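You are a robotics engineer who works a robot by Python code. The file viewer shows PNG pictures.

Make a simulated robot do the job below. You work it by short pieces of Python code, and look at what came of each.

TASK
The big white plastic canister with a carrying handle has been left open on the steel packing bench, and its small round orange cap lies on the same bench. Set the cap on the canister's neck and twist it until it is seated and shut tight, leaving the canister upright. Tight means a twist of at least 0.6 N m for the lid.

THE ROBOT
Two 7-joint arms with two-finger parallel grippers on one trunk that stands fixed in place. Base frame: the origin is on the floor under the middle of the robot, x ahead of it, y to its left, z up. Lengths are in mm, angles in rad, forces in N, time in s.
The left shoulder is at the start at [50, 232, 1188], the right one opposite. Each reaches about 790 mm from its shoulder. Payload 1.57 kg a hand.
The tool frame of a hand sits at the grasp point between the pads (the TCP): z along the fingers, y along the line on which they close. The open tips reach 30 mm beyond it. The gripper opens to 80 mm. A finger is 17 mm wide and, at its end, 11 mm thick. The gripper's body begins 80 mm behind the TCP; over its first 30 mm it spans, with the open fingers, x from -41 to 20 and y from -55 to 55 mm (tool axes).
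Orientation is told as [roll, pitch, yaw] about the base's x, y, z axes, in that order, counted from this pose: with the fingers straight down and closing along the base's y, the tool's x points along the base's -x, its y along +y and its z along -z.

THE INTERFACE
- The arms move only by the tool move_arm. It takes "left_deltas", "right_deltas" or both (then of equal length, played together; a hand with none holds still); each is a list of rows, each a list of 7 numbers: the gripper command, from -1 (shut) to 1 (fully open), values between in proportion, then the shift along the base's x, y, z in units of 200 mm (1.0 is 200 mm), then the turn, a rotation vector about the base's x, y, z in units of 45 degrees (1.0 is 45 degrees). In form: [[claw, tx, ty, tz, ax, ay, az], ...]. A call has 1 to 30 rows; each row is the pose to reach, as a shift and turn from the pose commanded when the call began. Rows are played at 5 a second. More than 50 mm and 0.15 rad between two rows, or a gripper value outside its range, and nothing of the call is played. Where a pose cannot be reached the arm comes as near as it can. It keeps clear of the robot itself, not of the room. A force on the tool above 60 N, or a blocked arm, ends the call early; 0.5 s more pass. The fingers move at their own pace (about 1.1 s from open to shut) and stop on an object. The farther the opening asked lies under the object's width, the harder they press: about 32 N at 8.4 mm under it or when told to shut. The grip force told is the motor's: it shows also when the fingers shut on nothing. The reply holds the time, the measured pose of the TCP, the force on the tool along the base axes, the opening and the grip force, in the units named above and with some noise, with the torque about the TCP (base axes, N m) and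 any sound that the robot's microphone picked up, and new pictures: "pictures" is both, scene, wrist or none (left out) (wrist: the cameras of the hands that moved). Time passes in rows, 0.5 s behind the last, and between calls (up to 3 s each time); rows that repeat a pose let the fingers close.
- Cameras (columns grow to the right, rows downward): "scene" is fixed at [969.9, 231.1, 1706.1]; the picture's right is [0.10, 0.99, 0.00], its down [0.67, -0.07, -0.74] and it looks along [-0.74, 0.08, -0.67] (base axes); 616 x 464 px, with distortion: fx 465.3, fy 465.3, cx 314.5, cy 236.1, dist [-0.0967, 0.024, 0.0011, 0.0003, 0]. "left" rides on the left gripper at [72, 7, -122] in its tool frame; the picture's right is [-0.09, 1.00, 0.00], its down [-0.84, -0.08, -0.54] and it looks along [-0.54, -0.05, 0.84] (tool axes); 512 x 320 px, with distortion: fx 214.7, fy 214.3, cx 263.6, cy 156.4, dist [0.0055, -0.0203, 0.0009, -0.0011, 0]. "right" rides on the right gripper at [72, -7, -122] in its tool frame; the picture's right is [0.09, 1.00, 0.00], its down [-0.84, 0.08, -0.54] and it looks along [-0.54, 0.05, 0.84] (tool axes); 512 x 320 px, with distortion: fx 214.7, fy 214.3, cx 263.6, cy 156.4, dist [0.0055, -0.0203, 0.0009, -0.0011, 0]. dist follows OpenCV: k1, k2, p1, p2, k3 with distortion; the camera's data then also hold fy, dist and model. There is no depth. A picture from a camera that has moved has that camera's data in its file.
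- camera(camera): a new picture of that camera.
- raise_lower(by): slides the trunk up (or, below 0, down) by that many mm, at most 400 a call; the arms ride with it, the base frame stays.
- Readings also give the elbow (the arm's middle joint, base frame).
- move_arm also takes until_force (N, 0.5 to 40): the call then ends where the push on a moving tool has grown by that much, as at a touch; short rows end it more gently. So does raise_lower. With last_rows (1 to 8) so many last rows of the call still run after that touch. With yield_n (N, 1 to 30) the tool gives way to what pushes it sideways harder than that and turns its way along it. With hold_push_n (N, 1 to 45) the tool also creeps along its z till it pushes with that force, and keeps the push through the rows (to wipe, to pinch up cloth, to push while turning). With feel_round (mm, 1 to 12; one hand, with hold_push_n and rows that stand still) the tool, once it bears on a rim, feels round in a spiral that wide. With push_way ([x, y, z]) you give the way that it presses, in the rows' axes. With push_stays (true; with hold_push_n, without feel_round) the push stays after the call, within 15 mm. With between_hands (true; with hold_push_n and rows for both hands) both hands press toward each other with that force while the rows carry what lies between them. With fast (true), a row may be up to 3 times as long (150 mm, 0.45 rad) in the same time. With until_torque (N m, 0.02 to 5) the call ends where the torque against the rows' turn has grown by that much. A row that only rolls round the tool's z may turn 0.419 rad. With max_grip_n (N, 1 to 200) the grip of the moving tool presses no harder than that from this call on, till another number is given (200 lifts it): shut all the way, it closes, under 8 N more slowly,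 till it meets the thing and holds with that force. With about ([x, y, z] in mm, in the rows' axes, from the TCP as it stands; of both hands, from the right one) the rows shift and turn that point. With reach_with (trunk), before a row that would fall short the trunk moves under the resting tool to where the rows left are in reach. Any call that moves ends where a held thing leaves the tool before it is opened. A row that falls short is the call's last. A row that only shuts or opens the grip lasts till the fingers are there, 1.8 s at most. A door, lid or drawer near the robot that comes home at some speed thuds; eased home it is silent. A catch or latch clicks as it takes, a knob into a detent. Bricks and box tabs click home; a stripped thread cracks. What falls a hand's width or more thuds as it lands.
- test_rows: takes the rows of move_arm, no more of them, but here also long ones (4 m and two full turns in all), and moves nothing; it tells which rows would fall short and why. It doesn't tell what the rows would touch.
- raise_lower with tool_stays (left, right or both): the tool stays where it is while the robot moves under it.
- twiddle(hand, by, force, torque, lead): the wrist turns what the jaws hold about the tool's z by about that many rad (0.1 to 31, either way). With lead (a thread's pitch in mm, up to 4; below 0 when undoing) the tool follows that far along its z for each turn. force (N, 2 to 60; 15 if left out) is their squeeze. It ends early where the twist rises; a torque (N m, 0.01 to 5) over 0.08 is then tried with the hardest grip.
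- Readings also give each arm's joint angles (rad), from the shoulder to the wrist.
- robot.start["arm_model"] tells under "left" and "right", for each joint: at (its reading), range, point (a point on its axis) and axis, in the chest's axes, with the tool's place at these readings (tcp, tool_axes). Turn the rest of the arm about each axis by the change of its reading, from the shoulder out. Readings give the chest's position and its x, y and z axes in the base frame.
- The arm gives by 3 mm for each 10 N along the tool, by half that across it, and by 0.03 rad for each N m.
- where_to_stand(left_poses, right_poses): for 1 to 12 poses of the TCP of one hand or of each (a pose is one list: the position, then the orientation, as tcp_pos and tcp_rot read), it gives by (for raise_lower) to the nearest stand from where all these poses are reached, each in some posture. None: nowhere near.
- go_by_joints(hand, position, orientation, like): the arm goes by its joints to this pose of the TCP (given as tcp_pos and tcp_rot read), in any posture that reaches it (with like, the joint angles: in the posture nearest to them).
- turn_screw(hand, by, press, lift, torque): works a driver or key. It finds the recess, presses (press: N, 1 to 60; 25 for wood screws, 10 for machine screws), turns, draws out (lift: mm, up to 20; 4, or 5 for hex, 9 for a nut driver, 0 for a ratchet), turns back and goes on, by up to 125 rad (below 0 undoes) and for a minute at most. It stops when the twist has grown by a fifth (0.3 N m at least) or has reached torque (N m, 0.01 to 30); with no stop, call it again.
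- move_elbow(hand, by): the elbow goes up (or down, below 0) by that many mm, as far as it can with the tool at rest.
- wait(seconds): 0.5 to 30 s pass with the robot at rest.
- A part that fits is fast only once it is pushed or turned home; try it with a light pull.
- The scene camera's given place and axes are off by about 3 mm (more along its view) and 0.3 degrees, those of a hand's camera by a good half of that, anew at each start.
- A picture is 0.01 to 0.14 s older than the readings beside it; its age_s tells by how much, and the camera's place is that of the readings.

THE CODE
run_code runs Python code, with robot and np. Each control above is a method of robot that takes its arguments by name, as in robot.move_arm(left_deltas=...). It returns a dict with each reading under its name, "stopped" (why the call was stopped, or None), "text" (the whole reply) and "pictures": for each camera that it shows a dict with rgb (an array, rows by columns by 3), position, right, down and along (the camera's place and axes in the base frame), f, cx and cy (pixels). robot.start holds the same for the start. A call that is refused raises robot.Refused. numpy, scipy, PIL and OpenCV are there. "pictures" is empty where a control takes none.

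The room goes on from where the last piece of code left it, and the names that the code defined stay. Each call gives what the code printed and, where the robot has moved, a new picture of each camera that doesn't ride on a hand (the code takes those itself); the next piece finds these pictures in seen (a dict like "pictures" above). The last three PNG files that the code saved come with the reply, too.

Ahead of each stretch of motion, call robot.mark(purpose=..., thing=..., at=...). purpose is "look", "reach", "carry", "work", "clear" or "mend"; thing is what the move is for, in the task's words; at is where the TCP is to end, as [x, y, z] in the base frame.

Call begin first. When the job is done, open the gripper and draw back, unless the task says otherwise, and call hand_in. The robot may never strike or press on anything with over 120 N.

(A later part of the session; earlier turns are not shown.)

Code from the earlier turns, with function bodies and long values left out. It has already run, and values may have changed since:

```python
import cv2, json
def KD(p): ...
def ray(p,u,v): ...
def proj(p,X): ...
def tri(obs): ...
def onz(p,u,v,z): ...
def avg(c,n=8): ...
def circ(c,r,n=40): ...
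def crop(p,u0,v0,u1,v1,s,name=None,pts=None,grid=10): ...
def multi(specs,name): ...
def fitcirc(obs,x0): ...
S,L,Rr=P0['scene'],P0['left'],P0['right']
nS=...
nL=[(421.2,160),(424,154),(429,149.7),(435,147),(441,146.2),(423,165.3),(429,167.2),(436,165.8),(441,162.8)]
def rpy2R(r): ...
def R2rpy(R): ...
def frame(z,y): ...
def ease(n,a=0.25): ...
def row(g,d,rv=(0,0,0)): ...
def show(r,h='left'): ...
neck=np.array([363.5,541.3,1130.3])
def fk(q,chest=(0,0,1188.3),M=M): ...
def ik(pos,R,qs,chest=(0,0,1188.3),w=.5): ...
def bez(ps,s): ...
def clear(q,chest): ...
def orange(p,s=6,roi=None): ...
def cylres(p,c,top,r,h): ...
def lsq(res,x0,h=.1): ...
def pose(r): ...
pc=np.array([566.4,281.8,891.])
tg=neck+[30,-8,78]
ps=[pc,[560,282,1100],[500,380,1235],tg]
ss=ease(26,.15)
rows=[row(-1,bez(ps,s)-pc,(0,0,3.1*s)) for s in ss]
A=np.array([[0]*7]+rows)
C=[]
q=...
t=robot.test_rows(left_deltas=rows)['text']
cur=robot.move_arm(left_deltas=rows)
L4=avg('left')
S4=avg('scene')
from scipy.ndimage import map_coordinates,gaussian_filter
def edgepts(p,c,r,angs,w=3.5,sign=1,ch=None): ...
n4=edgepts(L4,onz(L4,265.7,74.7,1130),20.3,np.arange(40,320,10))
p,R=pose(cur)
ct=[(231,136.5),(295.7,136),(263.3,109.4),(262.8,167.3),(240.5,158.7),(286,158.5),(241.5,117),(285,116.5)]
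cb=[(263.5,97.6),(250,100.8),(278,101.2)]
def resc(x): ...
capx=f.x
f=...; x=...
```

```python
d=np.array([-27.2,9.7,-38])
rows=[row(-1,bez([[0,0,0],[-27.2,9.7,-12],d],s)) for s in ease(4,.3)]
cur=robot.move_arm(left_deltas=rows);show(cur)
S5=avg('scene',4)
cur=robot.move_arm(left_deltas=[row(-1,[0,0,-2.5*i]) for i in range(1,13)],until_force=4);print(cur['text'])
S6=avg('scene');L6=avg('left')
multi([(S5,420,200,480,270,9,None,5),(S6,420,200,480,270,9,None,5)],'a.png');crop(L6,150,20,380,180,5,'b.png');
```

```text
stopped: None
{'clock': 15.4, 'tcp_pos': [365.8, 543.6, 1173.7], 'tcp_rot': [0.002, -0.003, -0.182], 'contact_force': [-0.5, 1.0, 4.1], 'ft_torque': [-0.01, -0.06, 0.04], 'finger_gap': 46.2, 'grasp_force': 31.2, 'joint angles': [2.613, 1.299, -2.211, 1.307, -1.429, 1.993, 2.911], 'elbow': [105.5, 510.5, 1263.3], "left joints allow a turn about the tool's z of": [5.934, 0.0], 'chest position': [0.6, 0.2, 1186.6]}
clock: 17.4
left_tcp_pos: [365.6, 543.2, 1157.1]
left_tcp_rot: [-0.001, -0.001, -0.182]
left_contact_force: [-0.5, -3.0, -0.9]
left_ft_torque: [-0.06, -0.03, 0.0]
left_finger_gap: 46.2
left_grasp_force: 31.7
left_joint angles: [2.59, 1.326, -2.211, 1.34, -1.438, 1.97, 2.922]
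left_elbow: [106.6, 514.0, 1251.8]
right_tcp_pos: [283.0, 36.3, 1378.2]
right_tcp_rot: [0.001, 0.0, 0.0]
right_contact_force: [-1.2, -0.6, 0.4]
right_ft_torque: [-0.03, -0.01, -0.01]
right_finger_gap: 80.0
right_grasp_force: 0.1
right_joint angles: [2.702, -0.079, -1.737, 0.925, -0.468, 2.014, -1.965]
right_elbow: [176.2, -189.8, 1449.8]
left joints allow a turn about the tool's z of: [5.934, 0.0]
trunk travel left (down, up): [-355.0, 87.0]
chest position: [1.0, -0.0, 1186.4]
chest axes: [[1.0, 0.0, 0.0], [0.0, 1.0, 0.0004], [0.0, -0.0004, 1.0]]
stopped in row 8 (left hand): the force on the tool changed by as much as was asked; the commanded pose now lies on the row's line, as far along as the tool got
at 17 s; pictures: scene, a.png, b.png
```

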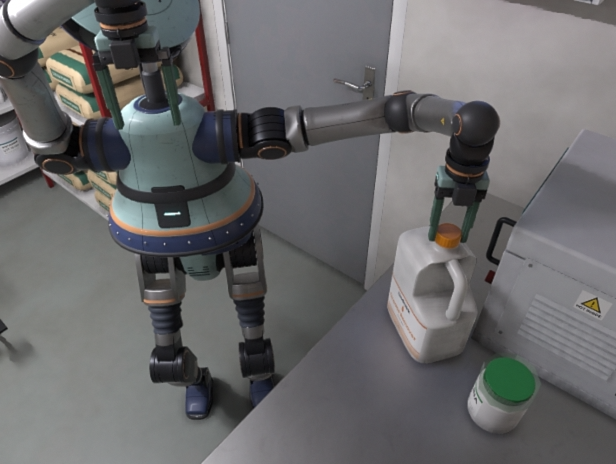

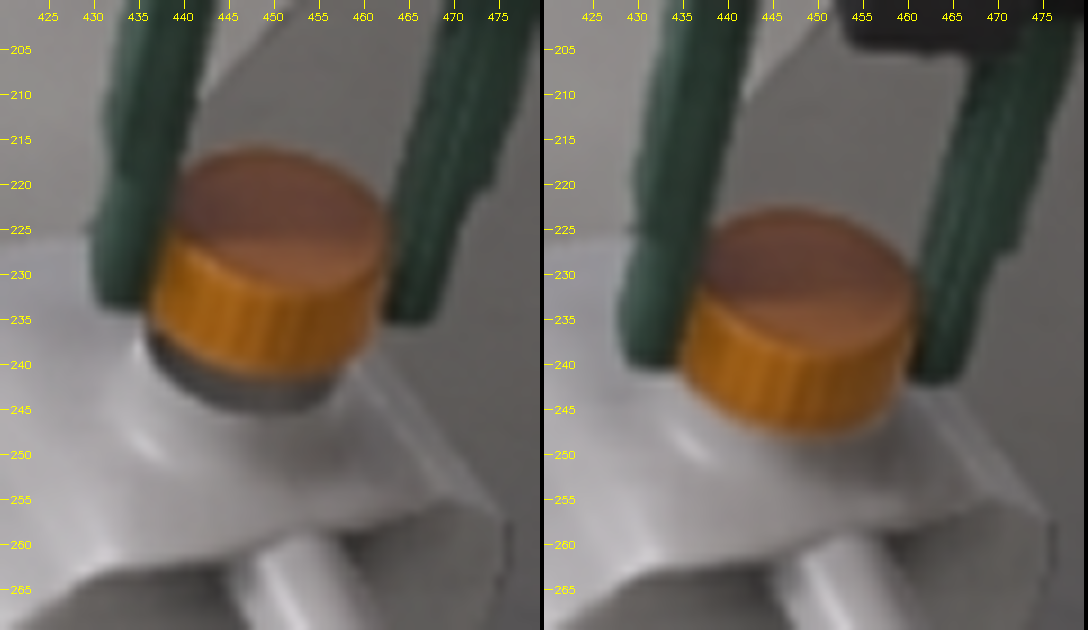

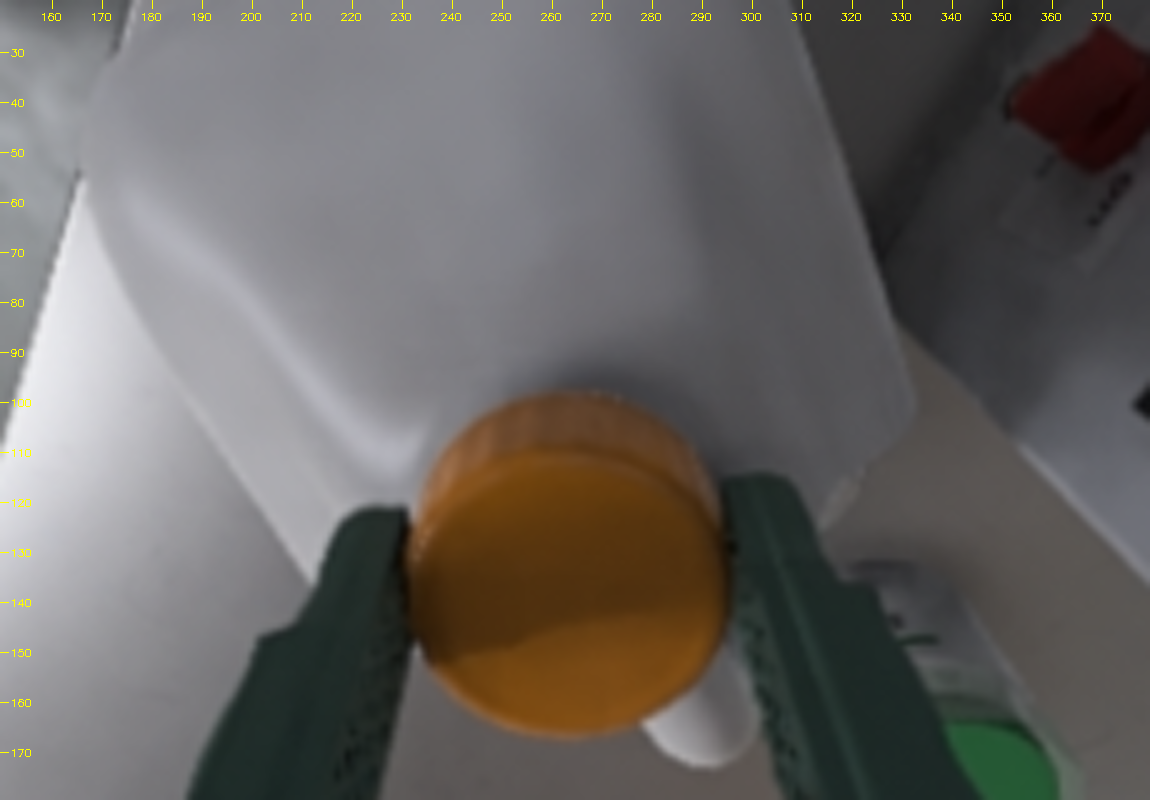

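```python
cur=robot.move_arm(left_deltas=[row(-1,[0,-0.8,-1.5*i]) for i in range(1,13)],until_force=6);show(cur)
S7=avg('scene');L7=avg('left')
multi([(S6,420,200,480,270,9,None,5),(S7,420,200,480,270,9,None,5)],'a.png');crop(L7,150,20,380,180,5,'b.png');
```

```text
stopped: stopped in row 3 (left hand): the force on the tool changed by as much as was asked; the commanded pose now lies on the row's line, as far along as the tool got
{'clock': 18.6, 'tcp_pos': [365.6, 543.1, 1157.1], 'tcp_rot': [-0.001, -0.003, -0.182], 'contact_force': [-0.3, -0.5, 0.9], 'ft_torque': [0.01, 0.01, -0.01], 'finger_gap': 46.2, 'grasp_force': 31.9, 'joint angles': [2.588, 1.328, -2.206, 1.344, -1.44, 1.97, 2.925], 'elbow': [103.6, 513.4, 1253.2], "left joints allow a turn about the tool's z of": [5.934, 0.0], 'chest position': [1.0, 0.4, 1186.5]}
at 19 s; pictures: scene, a.png, b.png
```

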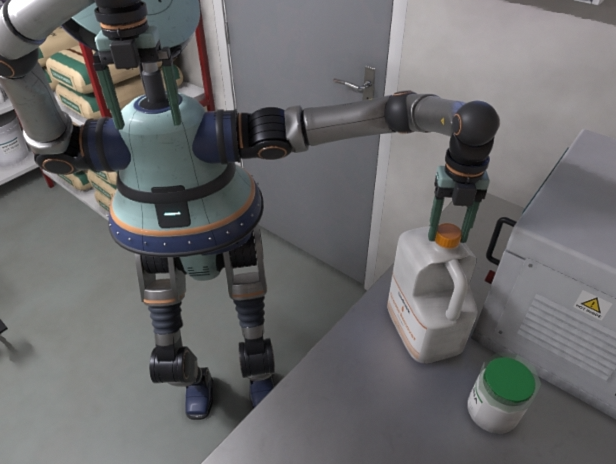

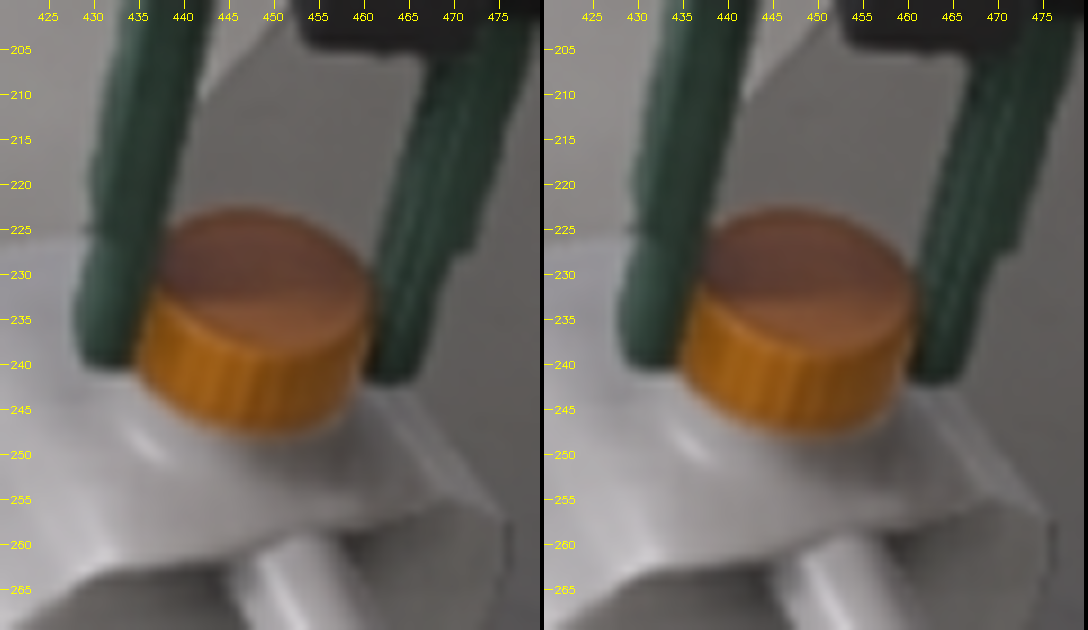

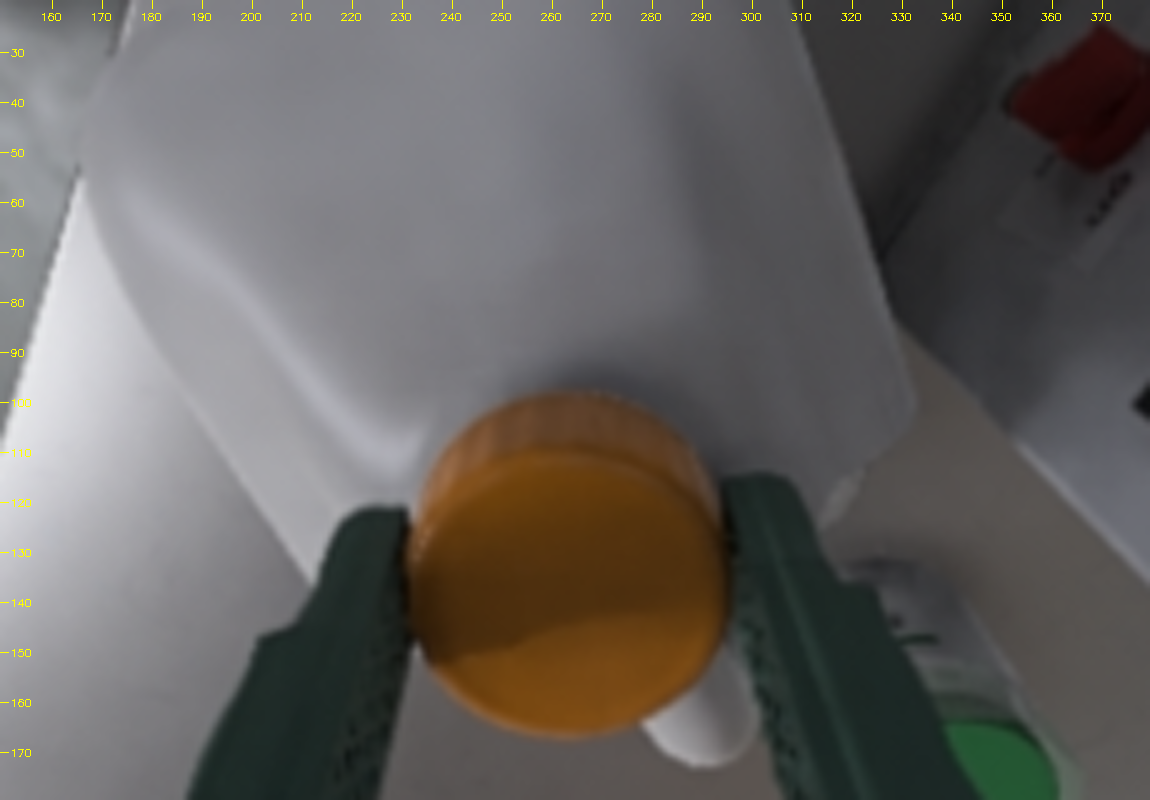

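```python
def canshift(p):
    out=[]
    a=cv2.cvtColor(S['rgb'],cv2.COLOR_RGB2GRAY).astype(np.float32);b=cv2.cvtColor(p['rgb'],cv2.COLOR_RGB2GRAY).astype(np.float32)
    for u,v,w in((402,310,12),(453,316,10),(421,345,14)):
        up=lambda i:cv2.resize(i,None,fx=5,fy=5,interpolation=cv2.INTER_CUBIC)
        m=cv2.matchTemplate(up(b[v-w-12:v+w+12,u-w-12:u+w+12]),up(a[v-w:v+w,u-w:u+w]),cv2.TM_CCOEFF_NORMED)
        _,mx,_,l=cv2.minMaxLoc(m);out.append((round(l[0]/5-12,1),round(l[1]/5-12,1),round(mx,2)))
    return out
robot.mark(purpose='work',thing='orange cap',at=[365.6,543,1152])
rows=[row(-1,[0,0,0],(0,0,-a)) for a in [0.0,0.03,0.1,0.22,0.37,0.52,0.67,0.82,0.97,1.12,1.25]]
cur=robot.move_arm(left_deltas=rows,hold_push_n=15,until_torque=0.25);show(cur);print(cur['text'].split('chest axes')[1])
S8=avg('scene',4);L8=avg('left',4);print(canshift(S8))
multi([(S8,380,180,500,370,5,None,10),(L8,150,20,380,200,3,None,20)],'a.png')
```

```text
stopped: None
{'clock': 21.2, 'tcp_pos': [367.4, 542.4, 1157.2], 'tcp_rot': [0.002, -0.002, -1.429], 'contact_force': [2.8, 4.3, 14.0], 'ft_torque': [-0.1, 0.07, 0.03], 'finger_gap': 46.2, 'grasp_force': 31.3, 'joint angles': [2.501, 1.34, -2.094, 1.339, -1.468, 1.99, 1.679], 'elbow': [107.1, 517.7, 1247.4], "left joints allow a turn about the tool's z of": [4.538, -1.222], 'chest position': [0.5, -0.2, 1186.5]}
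: [[1.0, 0.0, 0.0005], [0.0, 1.0, 0.0006], [-0.0005, -0.0006, 1.0]]
[(0.0, 0.0, 1.0), (0.0, 0.0, 1.0), (0.0, 0.0, 1.0)]
at 21 s; pictures: scene, a.png
```

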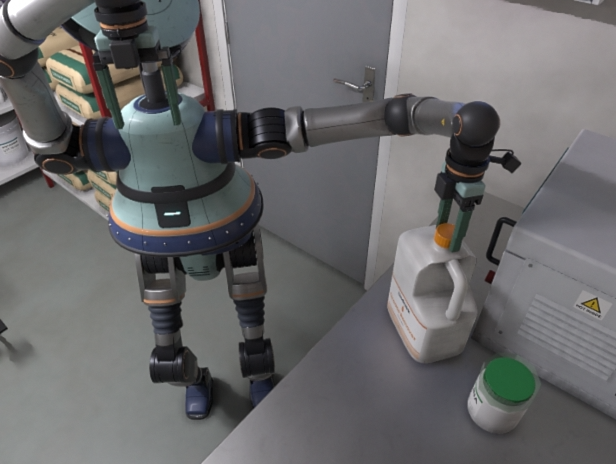

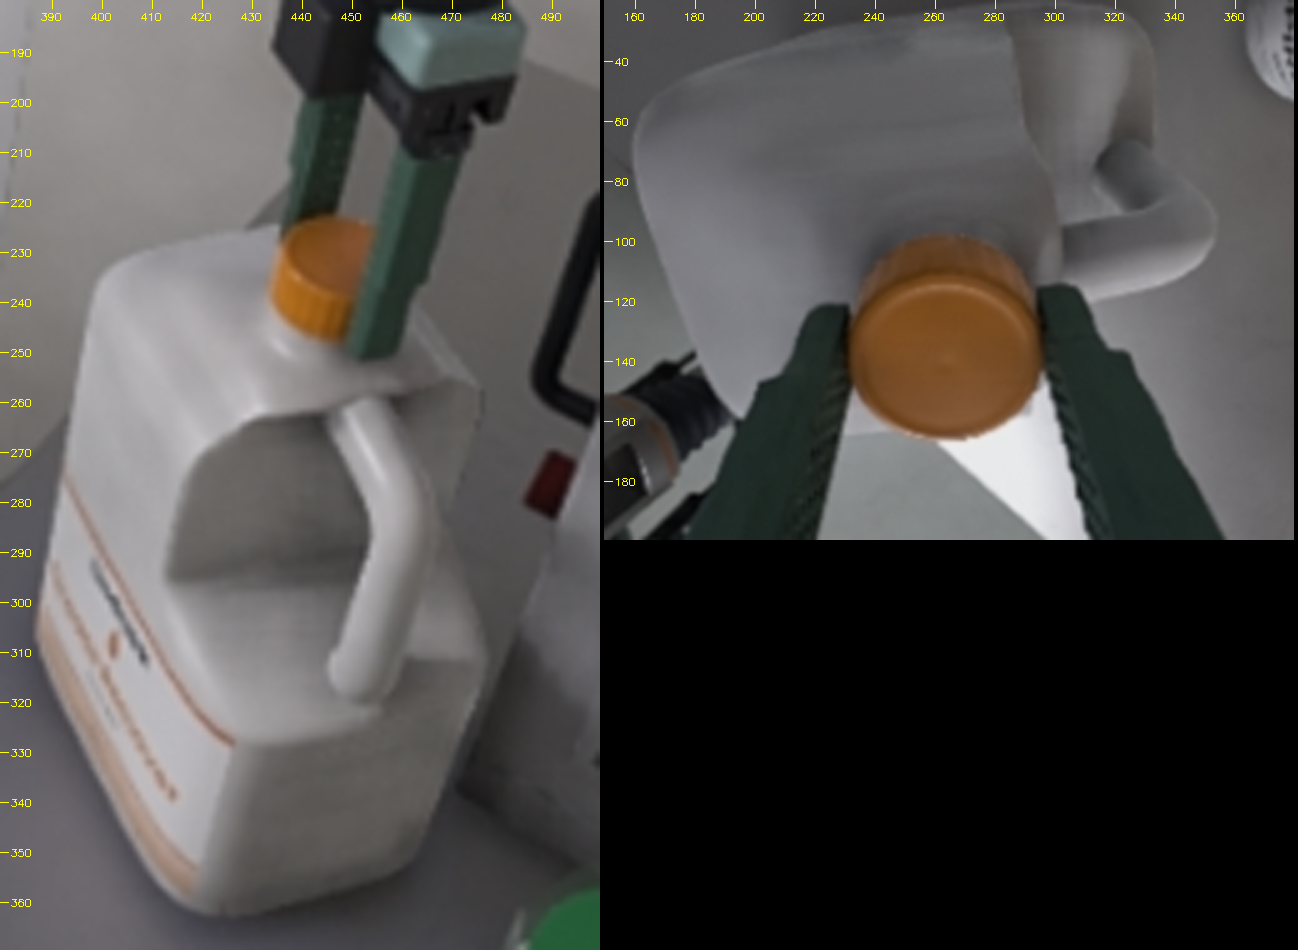

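```python
n=24
rows=[row(-1,np.array([.4,.6,0])*min(1,(i+1)/3),(0,0,-4.35*s)) for i,s in enumerate(ease(n,.1))]
print(robot.test_rows(left_deltas=rows)['text'])
try: cur=robot.move_arm(left_deltas=rows,hold_push_n=15,until_torque=0.25,about=[0.09,-0.64,0])
except robot.Refused as e:
    print(e);rows=[row(-1,np.array([.4,.6,0])*min(1,(i+1)/3),(0,0,-.145*(i+1))) for i in range(30)]
    cur=robot.move_arm(left_deltas=rows,hold_push_n=15,until_torque=0.25,about=[0.09,-0.64,0])
show(cur);print(cur['text'].split('chest axes')[1])
S9=avg('scene',4);L9=avg('left',4);print(canshift(S9))
multi([(S9,380,180,500,370,5,None,10),(L9,150,20,380,200,3,None,20)],'a.png')
```

```text
every row is in reach
stopped: stopped in row 19 (left hand): the torque grew by the amount asked; the commanded pose is now the measured one
{'clock': 25.3, 'tcp_pos': [367.8, 541.7, 1154.2], 'tcp_rot': [0.003, 0.002, 1.691], 'contact_force': [1.5, -1.1, -0.8], 'ft_torque': [-0.07, 0.05, -0.63], 'finger_gap': 46.2, 'grasp_force': 31.0, 'joint angles': [2.325, 1.358, -1.873, 1.344, -1.517, 2.032, -1.475], 'elbow': [113.1, 517.4, 1239.7], "left joints allow a turn about the tool's z of": [1.396, -4.363], 'chest position': [1.1, 0.2, 1186.2]}
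: [[1.0, 0.0, -0.0001], [0.0, 1.0, 0.0003], [0.0001, -0.0003, 1.0]]
stopped in row 19 (left hand): the torque grew by the amount asked; the commanded pose is now the measured one
[(0.0, 0.0, 0.99), (0.2, 0.2, 1.0), (0.2, 0.2, 1.0)]
at 25 s; pictures: scene, a.png
```

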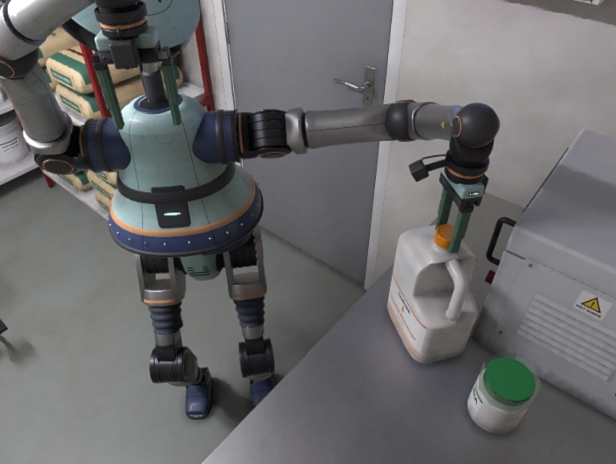

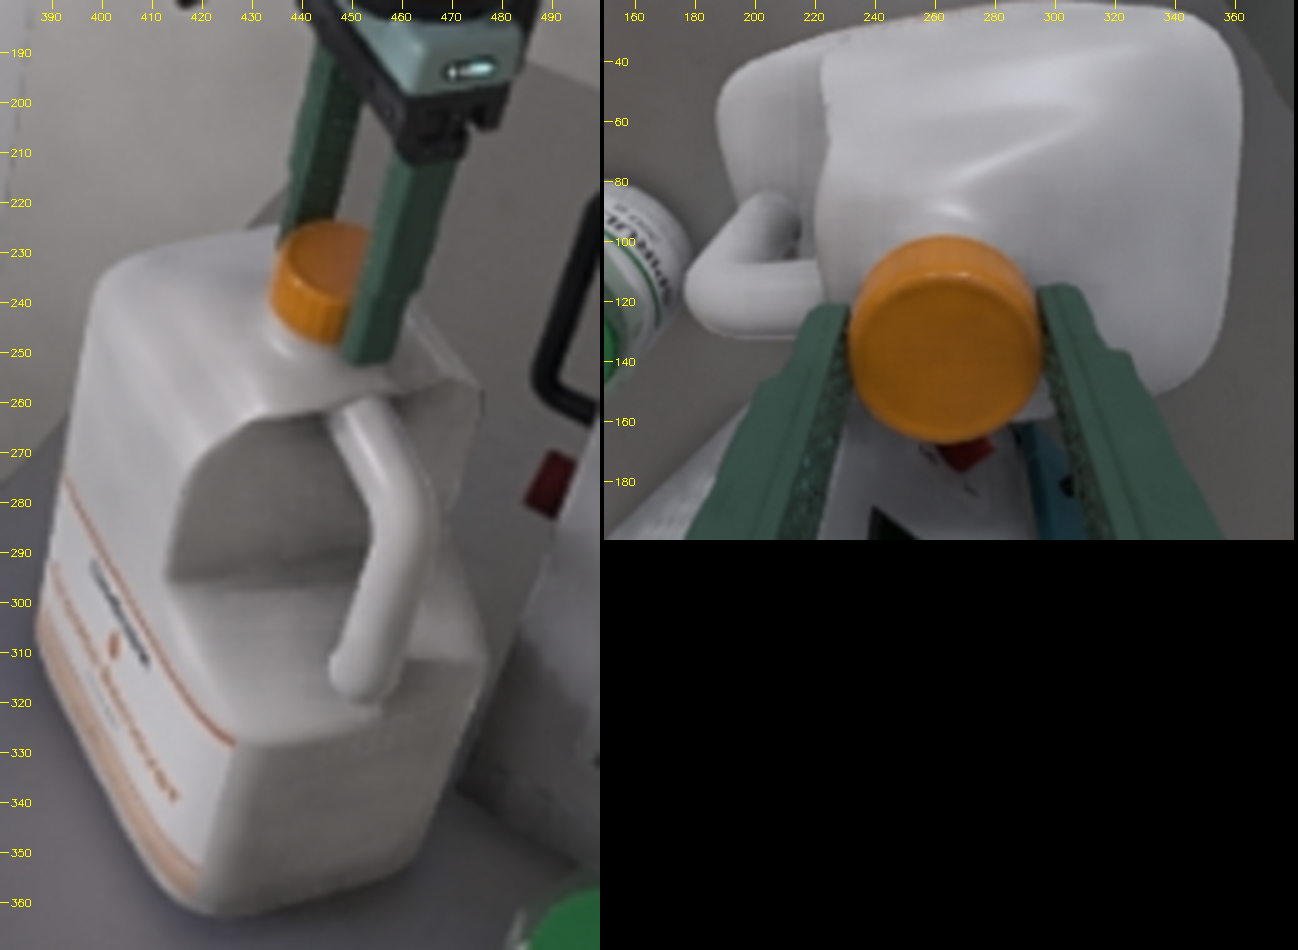

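```python
cur=robot.move_arm(left_deltas=[row(-1,[0,0,0],(0,0,-a)) for a in (.012,.024,.036,.048)],hold_push_n=12)
show(cur);print(cur['text'].split('chest axes')[1])
S10=avg('scene',4);L10=avg('left',4);print(canshift(S10))
```

```text
stopped: None
{'clock': 25.7, 'tcp_pos': [367.8, 541.8, 1154.2], 'tcp_rot': [0.003, 0.002, 1.693], 'contact_force': [0.2, -2.4, -0.6], 'ft_torque': [0.03, 0.1, -0.57], 'finger_gap': 46.2, 'grasp_force': 32.0, 'joint angles': [2.325, 1.358, -1.873, 1.344, -1.517, 2.032, -1.473], 'elbow': [113.1, 517.4, 1239.7], 'left hand out of reach, approached as far as the arm can': 'row 1 (row 1: joint 6 at its end (1 is at the shoulder); short by 0.0 mm and 0.017 rad)', "left joints allow a turn about the tool's z of": [1.396, -4.363], 'chest position': [1.1, 0.1, 1186.5]}
: [[1.0, 0.0, -0.0001], [0.0, 1.0, 0.0003], [0.0001, -0.0003, 1.0]]
[(0.0, 0.0, 1.0), (0.2, 0.0, 1.0), (0.2, 0.2, 1.0)]
at 26 s; pictures: scene
```

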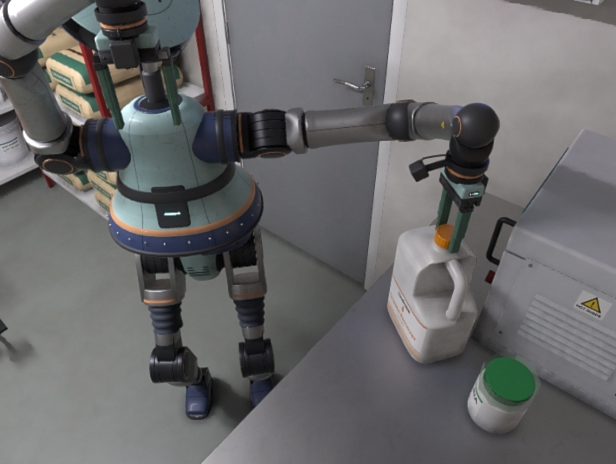

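```python
tr=[row(-1,[0,0,-4],(0,0,-a)) for a in (.012,.05,.15,.3,.6)]
print(robot.test_rows(left_deltas=tr)['text'])
cur=robot.move_elbow(hand='left',by=30)
show(cur);print(cur['text'].split('chest axes')[1])
print(robot.test_rows(left_deltas=tr)['text'])
S10=avg('scene',4);L10=avg('left',4);print(canshift(S10))
```

```text
every row is in reach
stopped: None
{'clock': 26.9, 'tcp_pos': [367.8, 541.8, 1154.3], 'tcp_rot': [0.0, 0.002, 1.696], 'contact_force': [1.5, -2.3, -1.3], 'ft_torque': [0.05, 0.09, -0.6], 'finger_gap': 46.2, 'grasp_force': 31.6, 'joint angles': [2.724, 1.297, -2.407, 1.346, -1.381, 1.915, -1.487], 'elbow': [102.2, 513.1, 1262.9], 'chest position': [1.1, -0.0, 1186.4]}
: [[1.0, 0.0, -0.0001], [0.0, 1.0, 0.0004], [0.0001, -0.0004, 1.0]]
every row is in reach
[(0.0, 0.0, 0.99), (0.2, 0.2, 1.0), (0.2, 0.2, 1.0)]
at 27 s; pictures: scene
```

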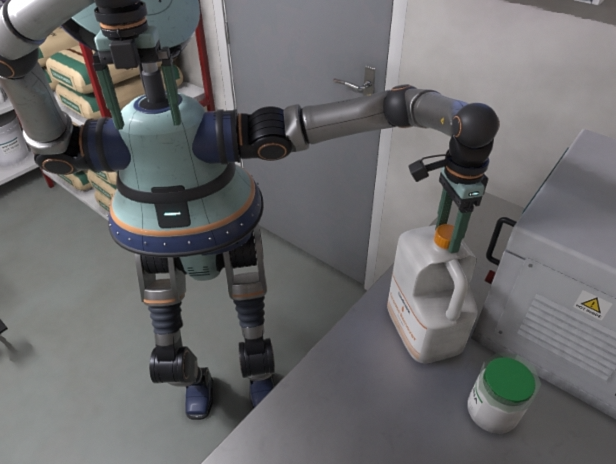

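```python
cur=robot.move_arm(left_deltas=[row(-1,[0,0,0],(0,0,-a)) for a in (.012,.024,.036,.048)],hold_push_n=12)
show(cur);print(cur['text'].split('chest axes')[1])
S11=avg('scene',4);L11=avg('left',4);print(canshift(S11))
```

```text
stopped: None
{'clock': 28.1, 'tcp_pos': [367.8, 541.7, 1154.2], 'tcp_rot': [0.002, -0.003, 1.686], 'contact_force': [0.5, 1.2, 11.4], 'ft_torque': [-0.14, 0.19, 0.56], 'finger_gap': 46.2, 'grasp_force': 31.7, 'joint angles': [2.716, 1.297, -2.4, 1.342, -1.382, 1.915, -1.497], 'elbow': [102.6, 508.5, 1265.0], "left joints allow a turn about the tool's z of": [1.396, -4.538], 'chest position': [-0.7, -0.8, 1188.0]}
: [[1.0, 0.0, 0.0006], [0.0, 1.0, 0.0009], [-0.0006, -0.0009, 1.0]]
[(0.0, 0.0, 0.99), (0.2, 0.2, 1.0), (0.2, 0.2, 1.0)]
at 28 s; pictures: scene
```

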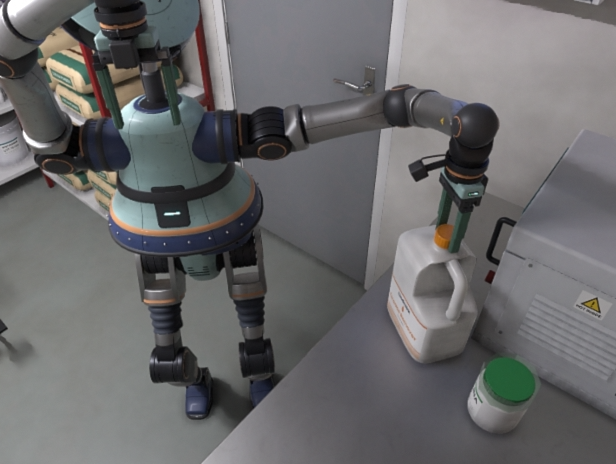

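```python
cur=robot.move_arm(left_deltas=[row(-1,[0,0,0],(0,0,-.015*i)) for i in range(1,19)],hold_push_n=15,until_torque=0.35)
show(cur);print(cur['text'].split('chest axes')[1])
S12=avg('scene');L12=avg('left');print(canshift(S12))
multi([(L11,200,70,330,180,5,None,10),(L12,200,70,330,180,5,None,10)],'a.png')
multi([(S8,420,200,480,270,9,None,5),(S12,420,200,480,270,9,None,5)],'b.png')
```

```text
stopped: stopped in row 12 (left hand): the torque grew by the amount asked; the commanded pose is now the measured one
{'clock': 32.4, 'tcp_pos': [367.9, 541.7, 1154.1], 'tcp_rot': [0.002, -0.002, 1.55], 'contact_force': [-1.6, -3.2, 0.7], 'ft_torque': [-0.06, 0.04, -0.13], 'finger_gap': 46.2, 'grasp_force': 31.3, 'joint angles': [2.7, 1.299, -2.377, 1.344, -1.391, 1.922, -1.628], 'elbow': [101.5, 512.8, 1263.6], "left joints allow a turn about the tool's z of": [1.396, -4.538], 'chest position': [-0.5, -0.5, 1187.8]}
: [[1.0, 0.0, 0.0004], [0.0, 1.0, 0.0005], [-0.0004, -0.0005, 1.0]]
stopped in row 12 (left hand): the torque grew by the amount asked; the commanded pose is now the measured one
[(0.0, 0.2, 0.99), (0.2, 0.2, 1.0), (0.2, 0.2, 1.0)]
at 32 s; pictures: scene, a.png, b.png
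```

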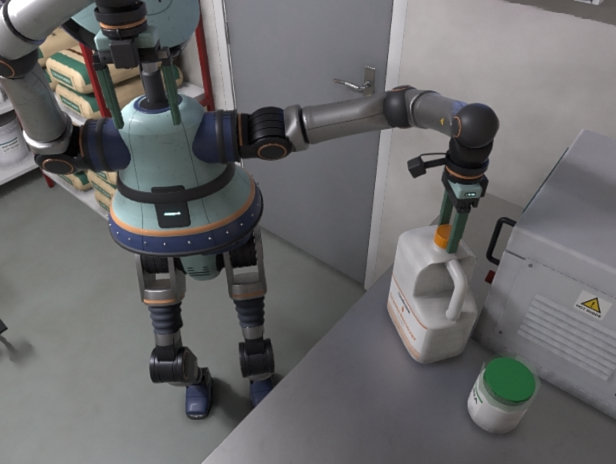

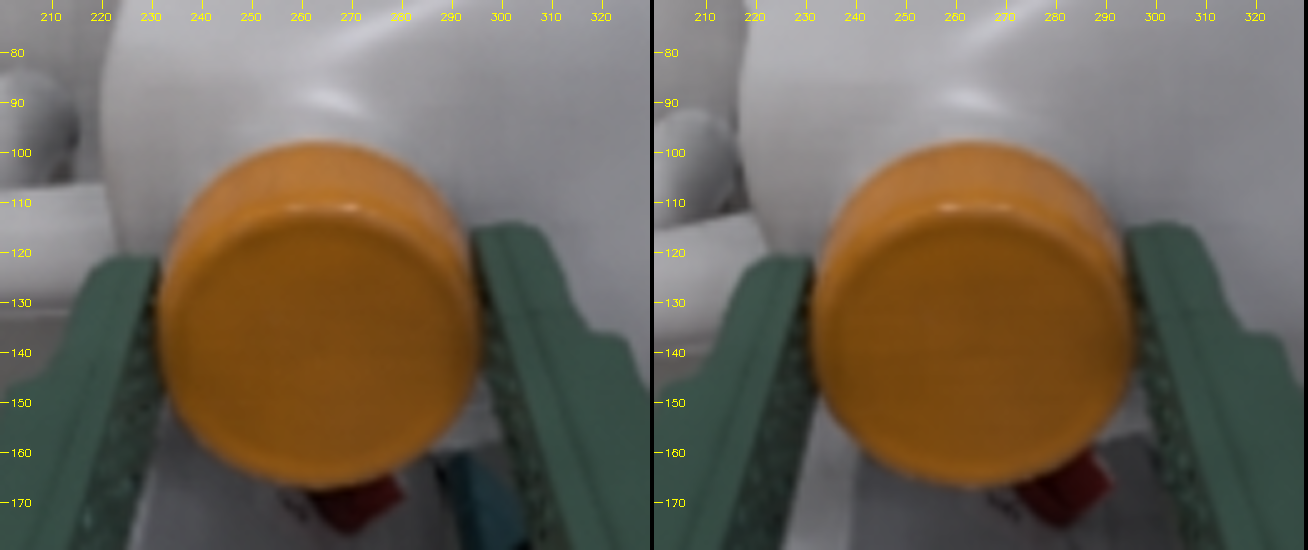

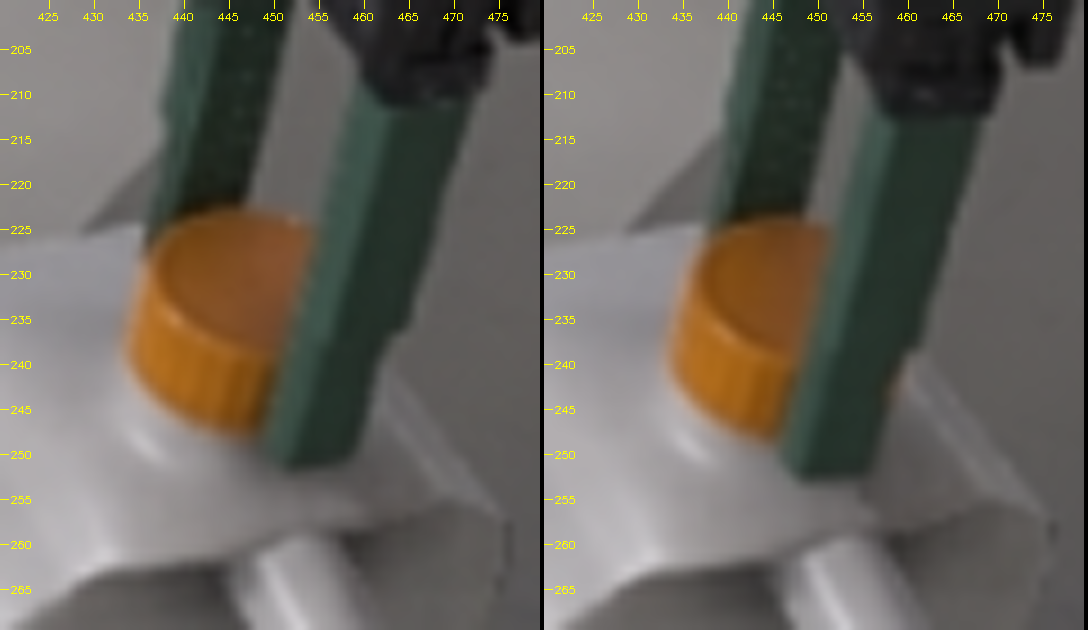

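```python
cur=robot.move_arm(left_deltas=[row(-1,[0,0,-1],(0,0,-a)) for a in (.015,.03,.044)])
show(cur);print(cur['text'].split('chest axes')[1])
S13=avg('scene',4);print(canshift(S13))
```

```text
stopped: None
{'clock': 33.2, 'tcp_pos': [366.7, 542.9, 1154.8], 'tcp_rot': [0.002, -0.001, 1.533], 'contact_force': [-3.5, -6.3, 1.6], 'ft_torque': [0.06, 0.01, 0.58], 'finger_gap': 46.2, 'grasp_force': 31.5, 'joint angles': [2.642, 1.314, -2.295, 1.34, -1.415, 1.943, -1.646], 'elbow': [104.8, 512.5, 1256.9], "left joints allow a turn about the tool's z of": [1.222, -4.538], 'chest position': [-0.9, -0.8, 1187.7]}
: [[1.0, 0.0, 0.0008], [0.0, 1.0, 0.0009], [-0.0008, -0.0009, 1.0]]
[(0.2, 0.0, 0.99), (0.2, 0.0, 1.0), (0.0, -0.2, 1.0)]
at 33 s; pictures: scene
```

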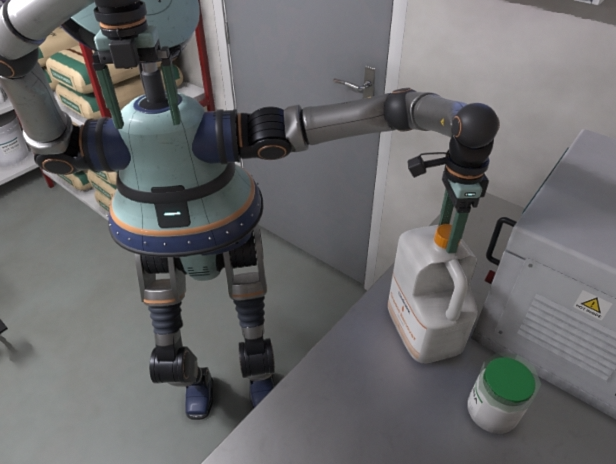

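```python
cur=robot.move_arm(left_deltas=[row(-1,[0,-1,0],(0,0,-a)) for a in (0.002,.006,.012,.02,.028)],hold_push_n=15)
show(cur);print(cur['text'].split('chest axes')[1])
S14=avg('scene',4);print(canshift(S14))
```

```text
stopped: None
{'clock': 34.5, 'tcp_pos': [366.6, 542.8, 1154.8], 'tcp_rot': [0.001, -0.005, 1.522], 'contact_force': [-3.7, 2.5, 14.9], 'ft_torque': [-0.13, 0.22, 0.97], 'finger_gap': 46.2, 'grasp_force': 31.6, 'joint angles': [2.639, 1.316, -2.29, 1.344, -1.422, 1.943, -1.655], 'elbow': [104.8, 512.5, 1256.9], "left joints allow a turn about the tool's z of": [1.222, -4.712], 'chest position': [-0.3, -1.8, 1186.8]}
: [[1.0, 0.0, 0.0012], [0.0, 1.0, 0.0011], [-0.0012, -0.0011, 1.0]]
[(0.2, 0.0, 0.98), (0.0, 0.0, 1.0), (0.0, -0.2, 1.0)]
at 35 s; pictures: scene
```

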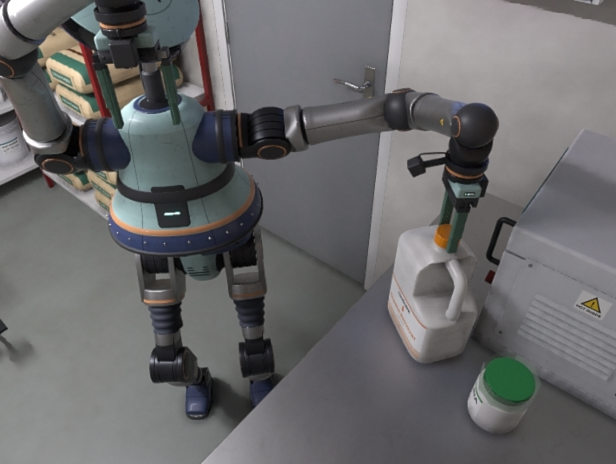

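```python
pc=np.array(cur['left_tcp_pos']);d=np.array([10,-130,95])
rows=[row(.4,[0,0,4]),row(1,[0,0,4])]+[row(1,bez([[0,0,4],[0,0,55],[0,0,85],d],s)) for s in ease(10,.3)]
A=np.array([[0]*7]+rows);print(np.linalg.norm(np.diff(A[:,1:4],axis=0),axis=1).max()*200)
t=robot.test_rows(left_deltas=rows)['text'];print(t)
assert 'every row' in t
robot.mark(purpose='clear',thing='orange cap',at=list(map(float,pc+d)))
cur=robot.move_arm(left_deltas=rows);show(cur);print(cur['text'].split('chest axes')[1])
S15=avg('scene');L15=avg('left',4);R15=avg('right',4);print(canshift(S15))
multi([(S15,380,200,500,370,5,None,10),(S15,420,205,480,270,12,np.vstack([proj(S15,circ(neck+[0,0,14.5],23)),proj(S15,circ(neck-[0,0,10],23))]),5)],'a.png')
multi([(L15,0,0,512,320,2,None,0),(R15,400,60,512,200,4,None,0)],'b.png')
```

```text
33.82233188333691
every row is in reach
stopped: None
{'clock': 37.8, 'tcp_pos': [379.2, 411.4, 1241.5], 'tcp_rot': [0.001, -0.003, 1.479], 'contact_force': [0.1, 0.0, 0.9], 'ft_torque': [-0.01, -0.01, 0.0], 'finger_gap': 80.0, 'grasp_force': 0.2, 'joint angles': [2.697, 1.042, -2.225, 1.45, -1.107, 1.993, -1.333], 'elbow': [132.2, 476.1, 1327.6], "left joints allow a turn about the tool's z of": [1.571, -4.363], 'chest position': [-0.3, 0.6, 1186.3]}
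: [[1.0, 0.0, -0.0001], [0.0, 1.0, 0.0], [0.0001, 0.0, 1.0]]
[(0.2, 0.0, 0.99), (0.0, 0.0, 1.0), (0.0, -0.2, 1.0)]
at 38 s; pictures: scene, a.png, b.png
```

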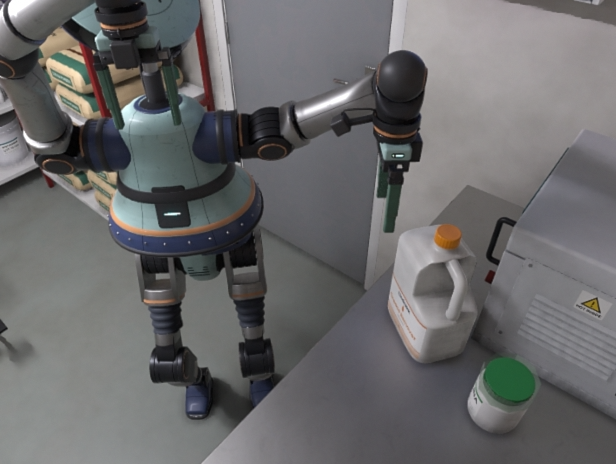

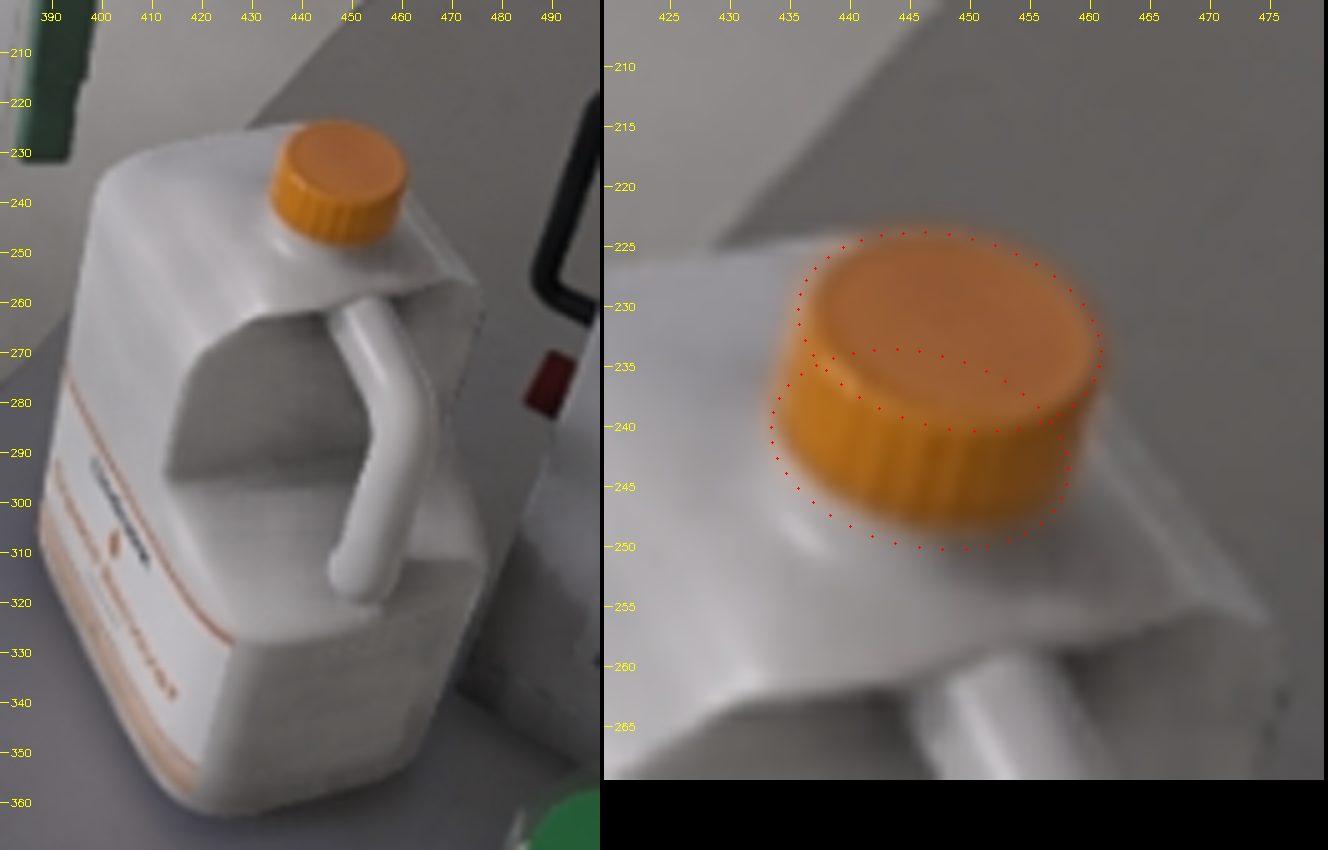

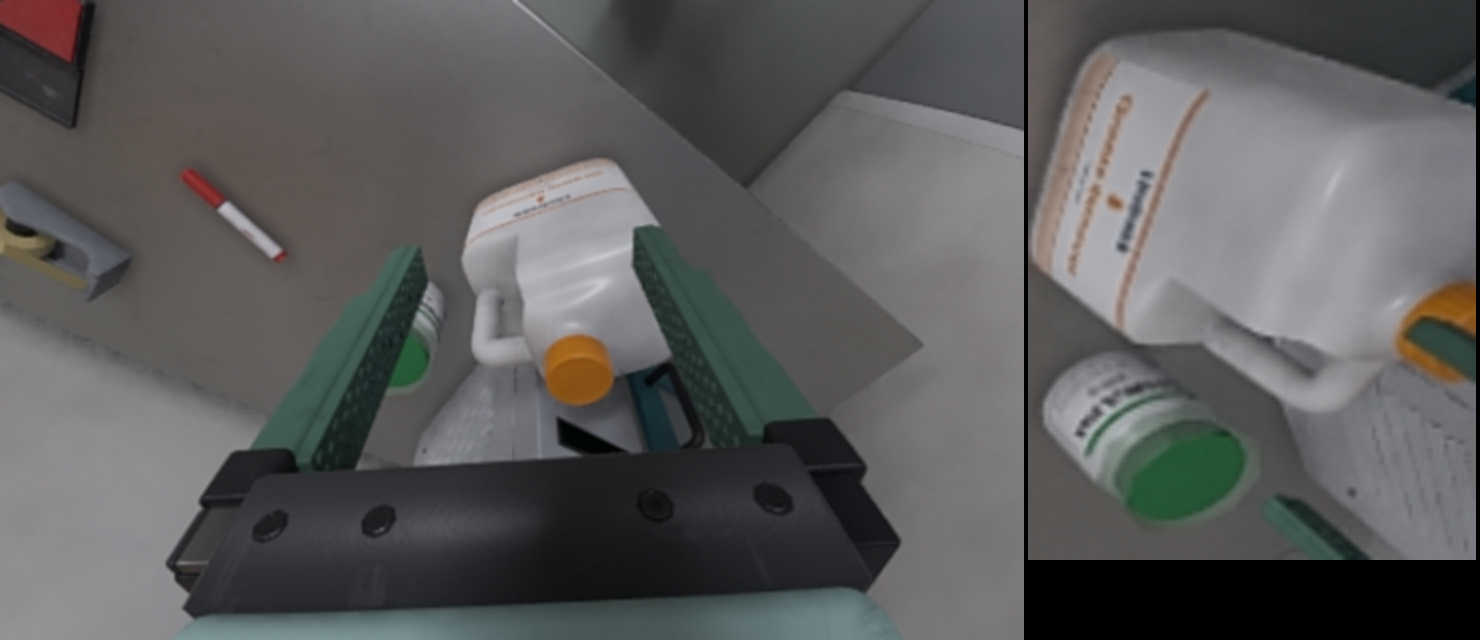

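Request:
hand_in()

```text
Handed in.
```

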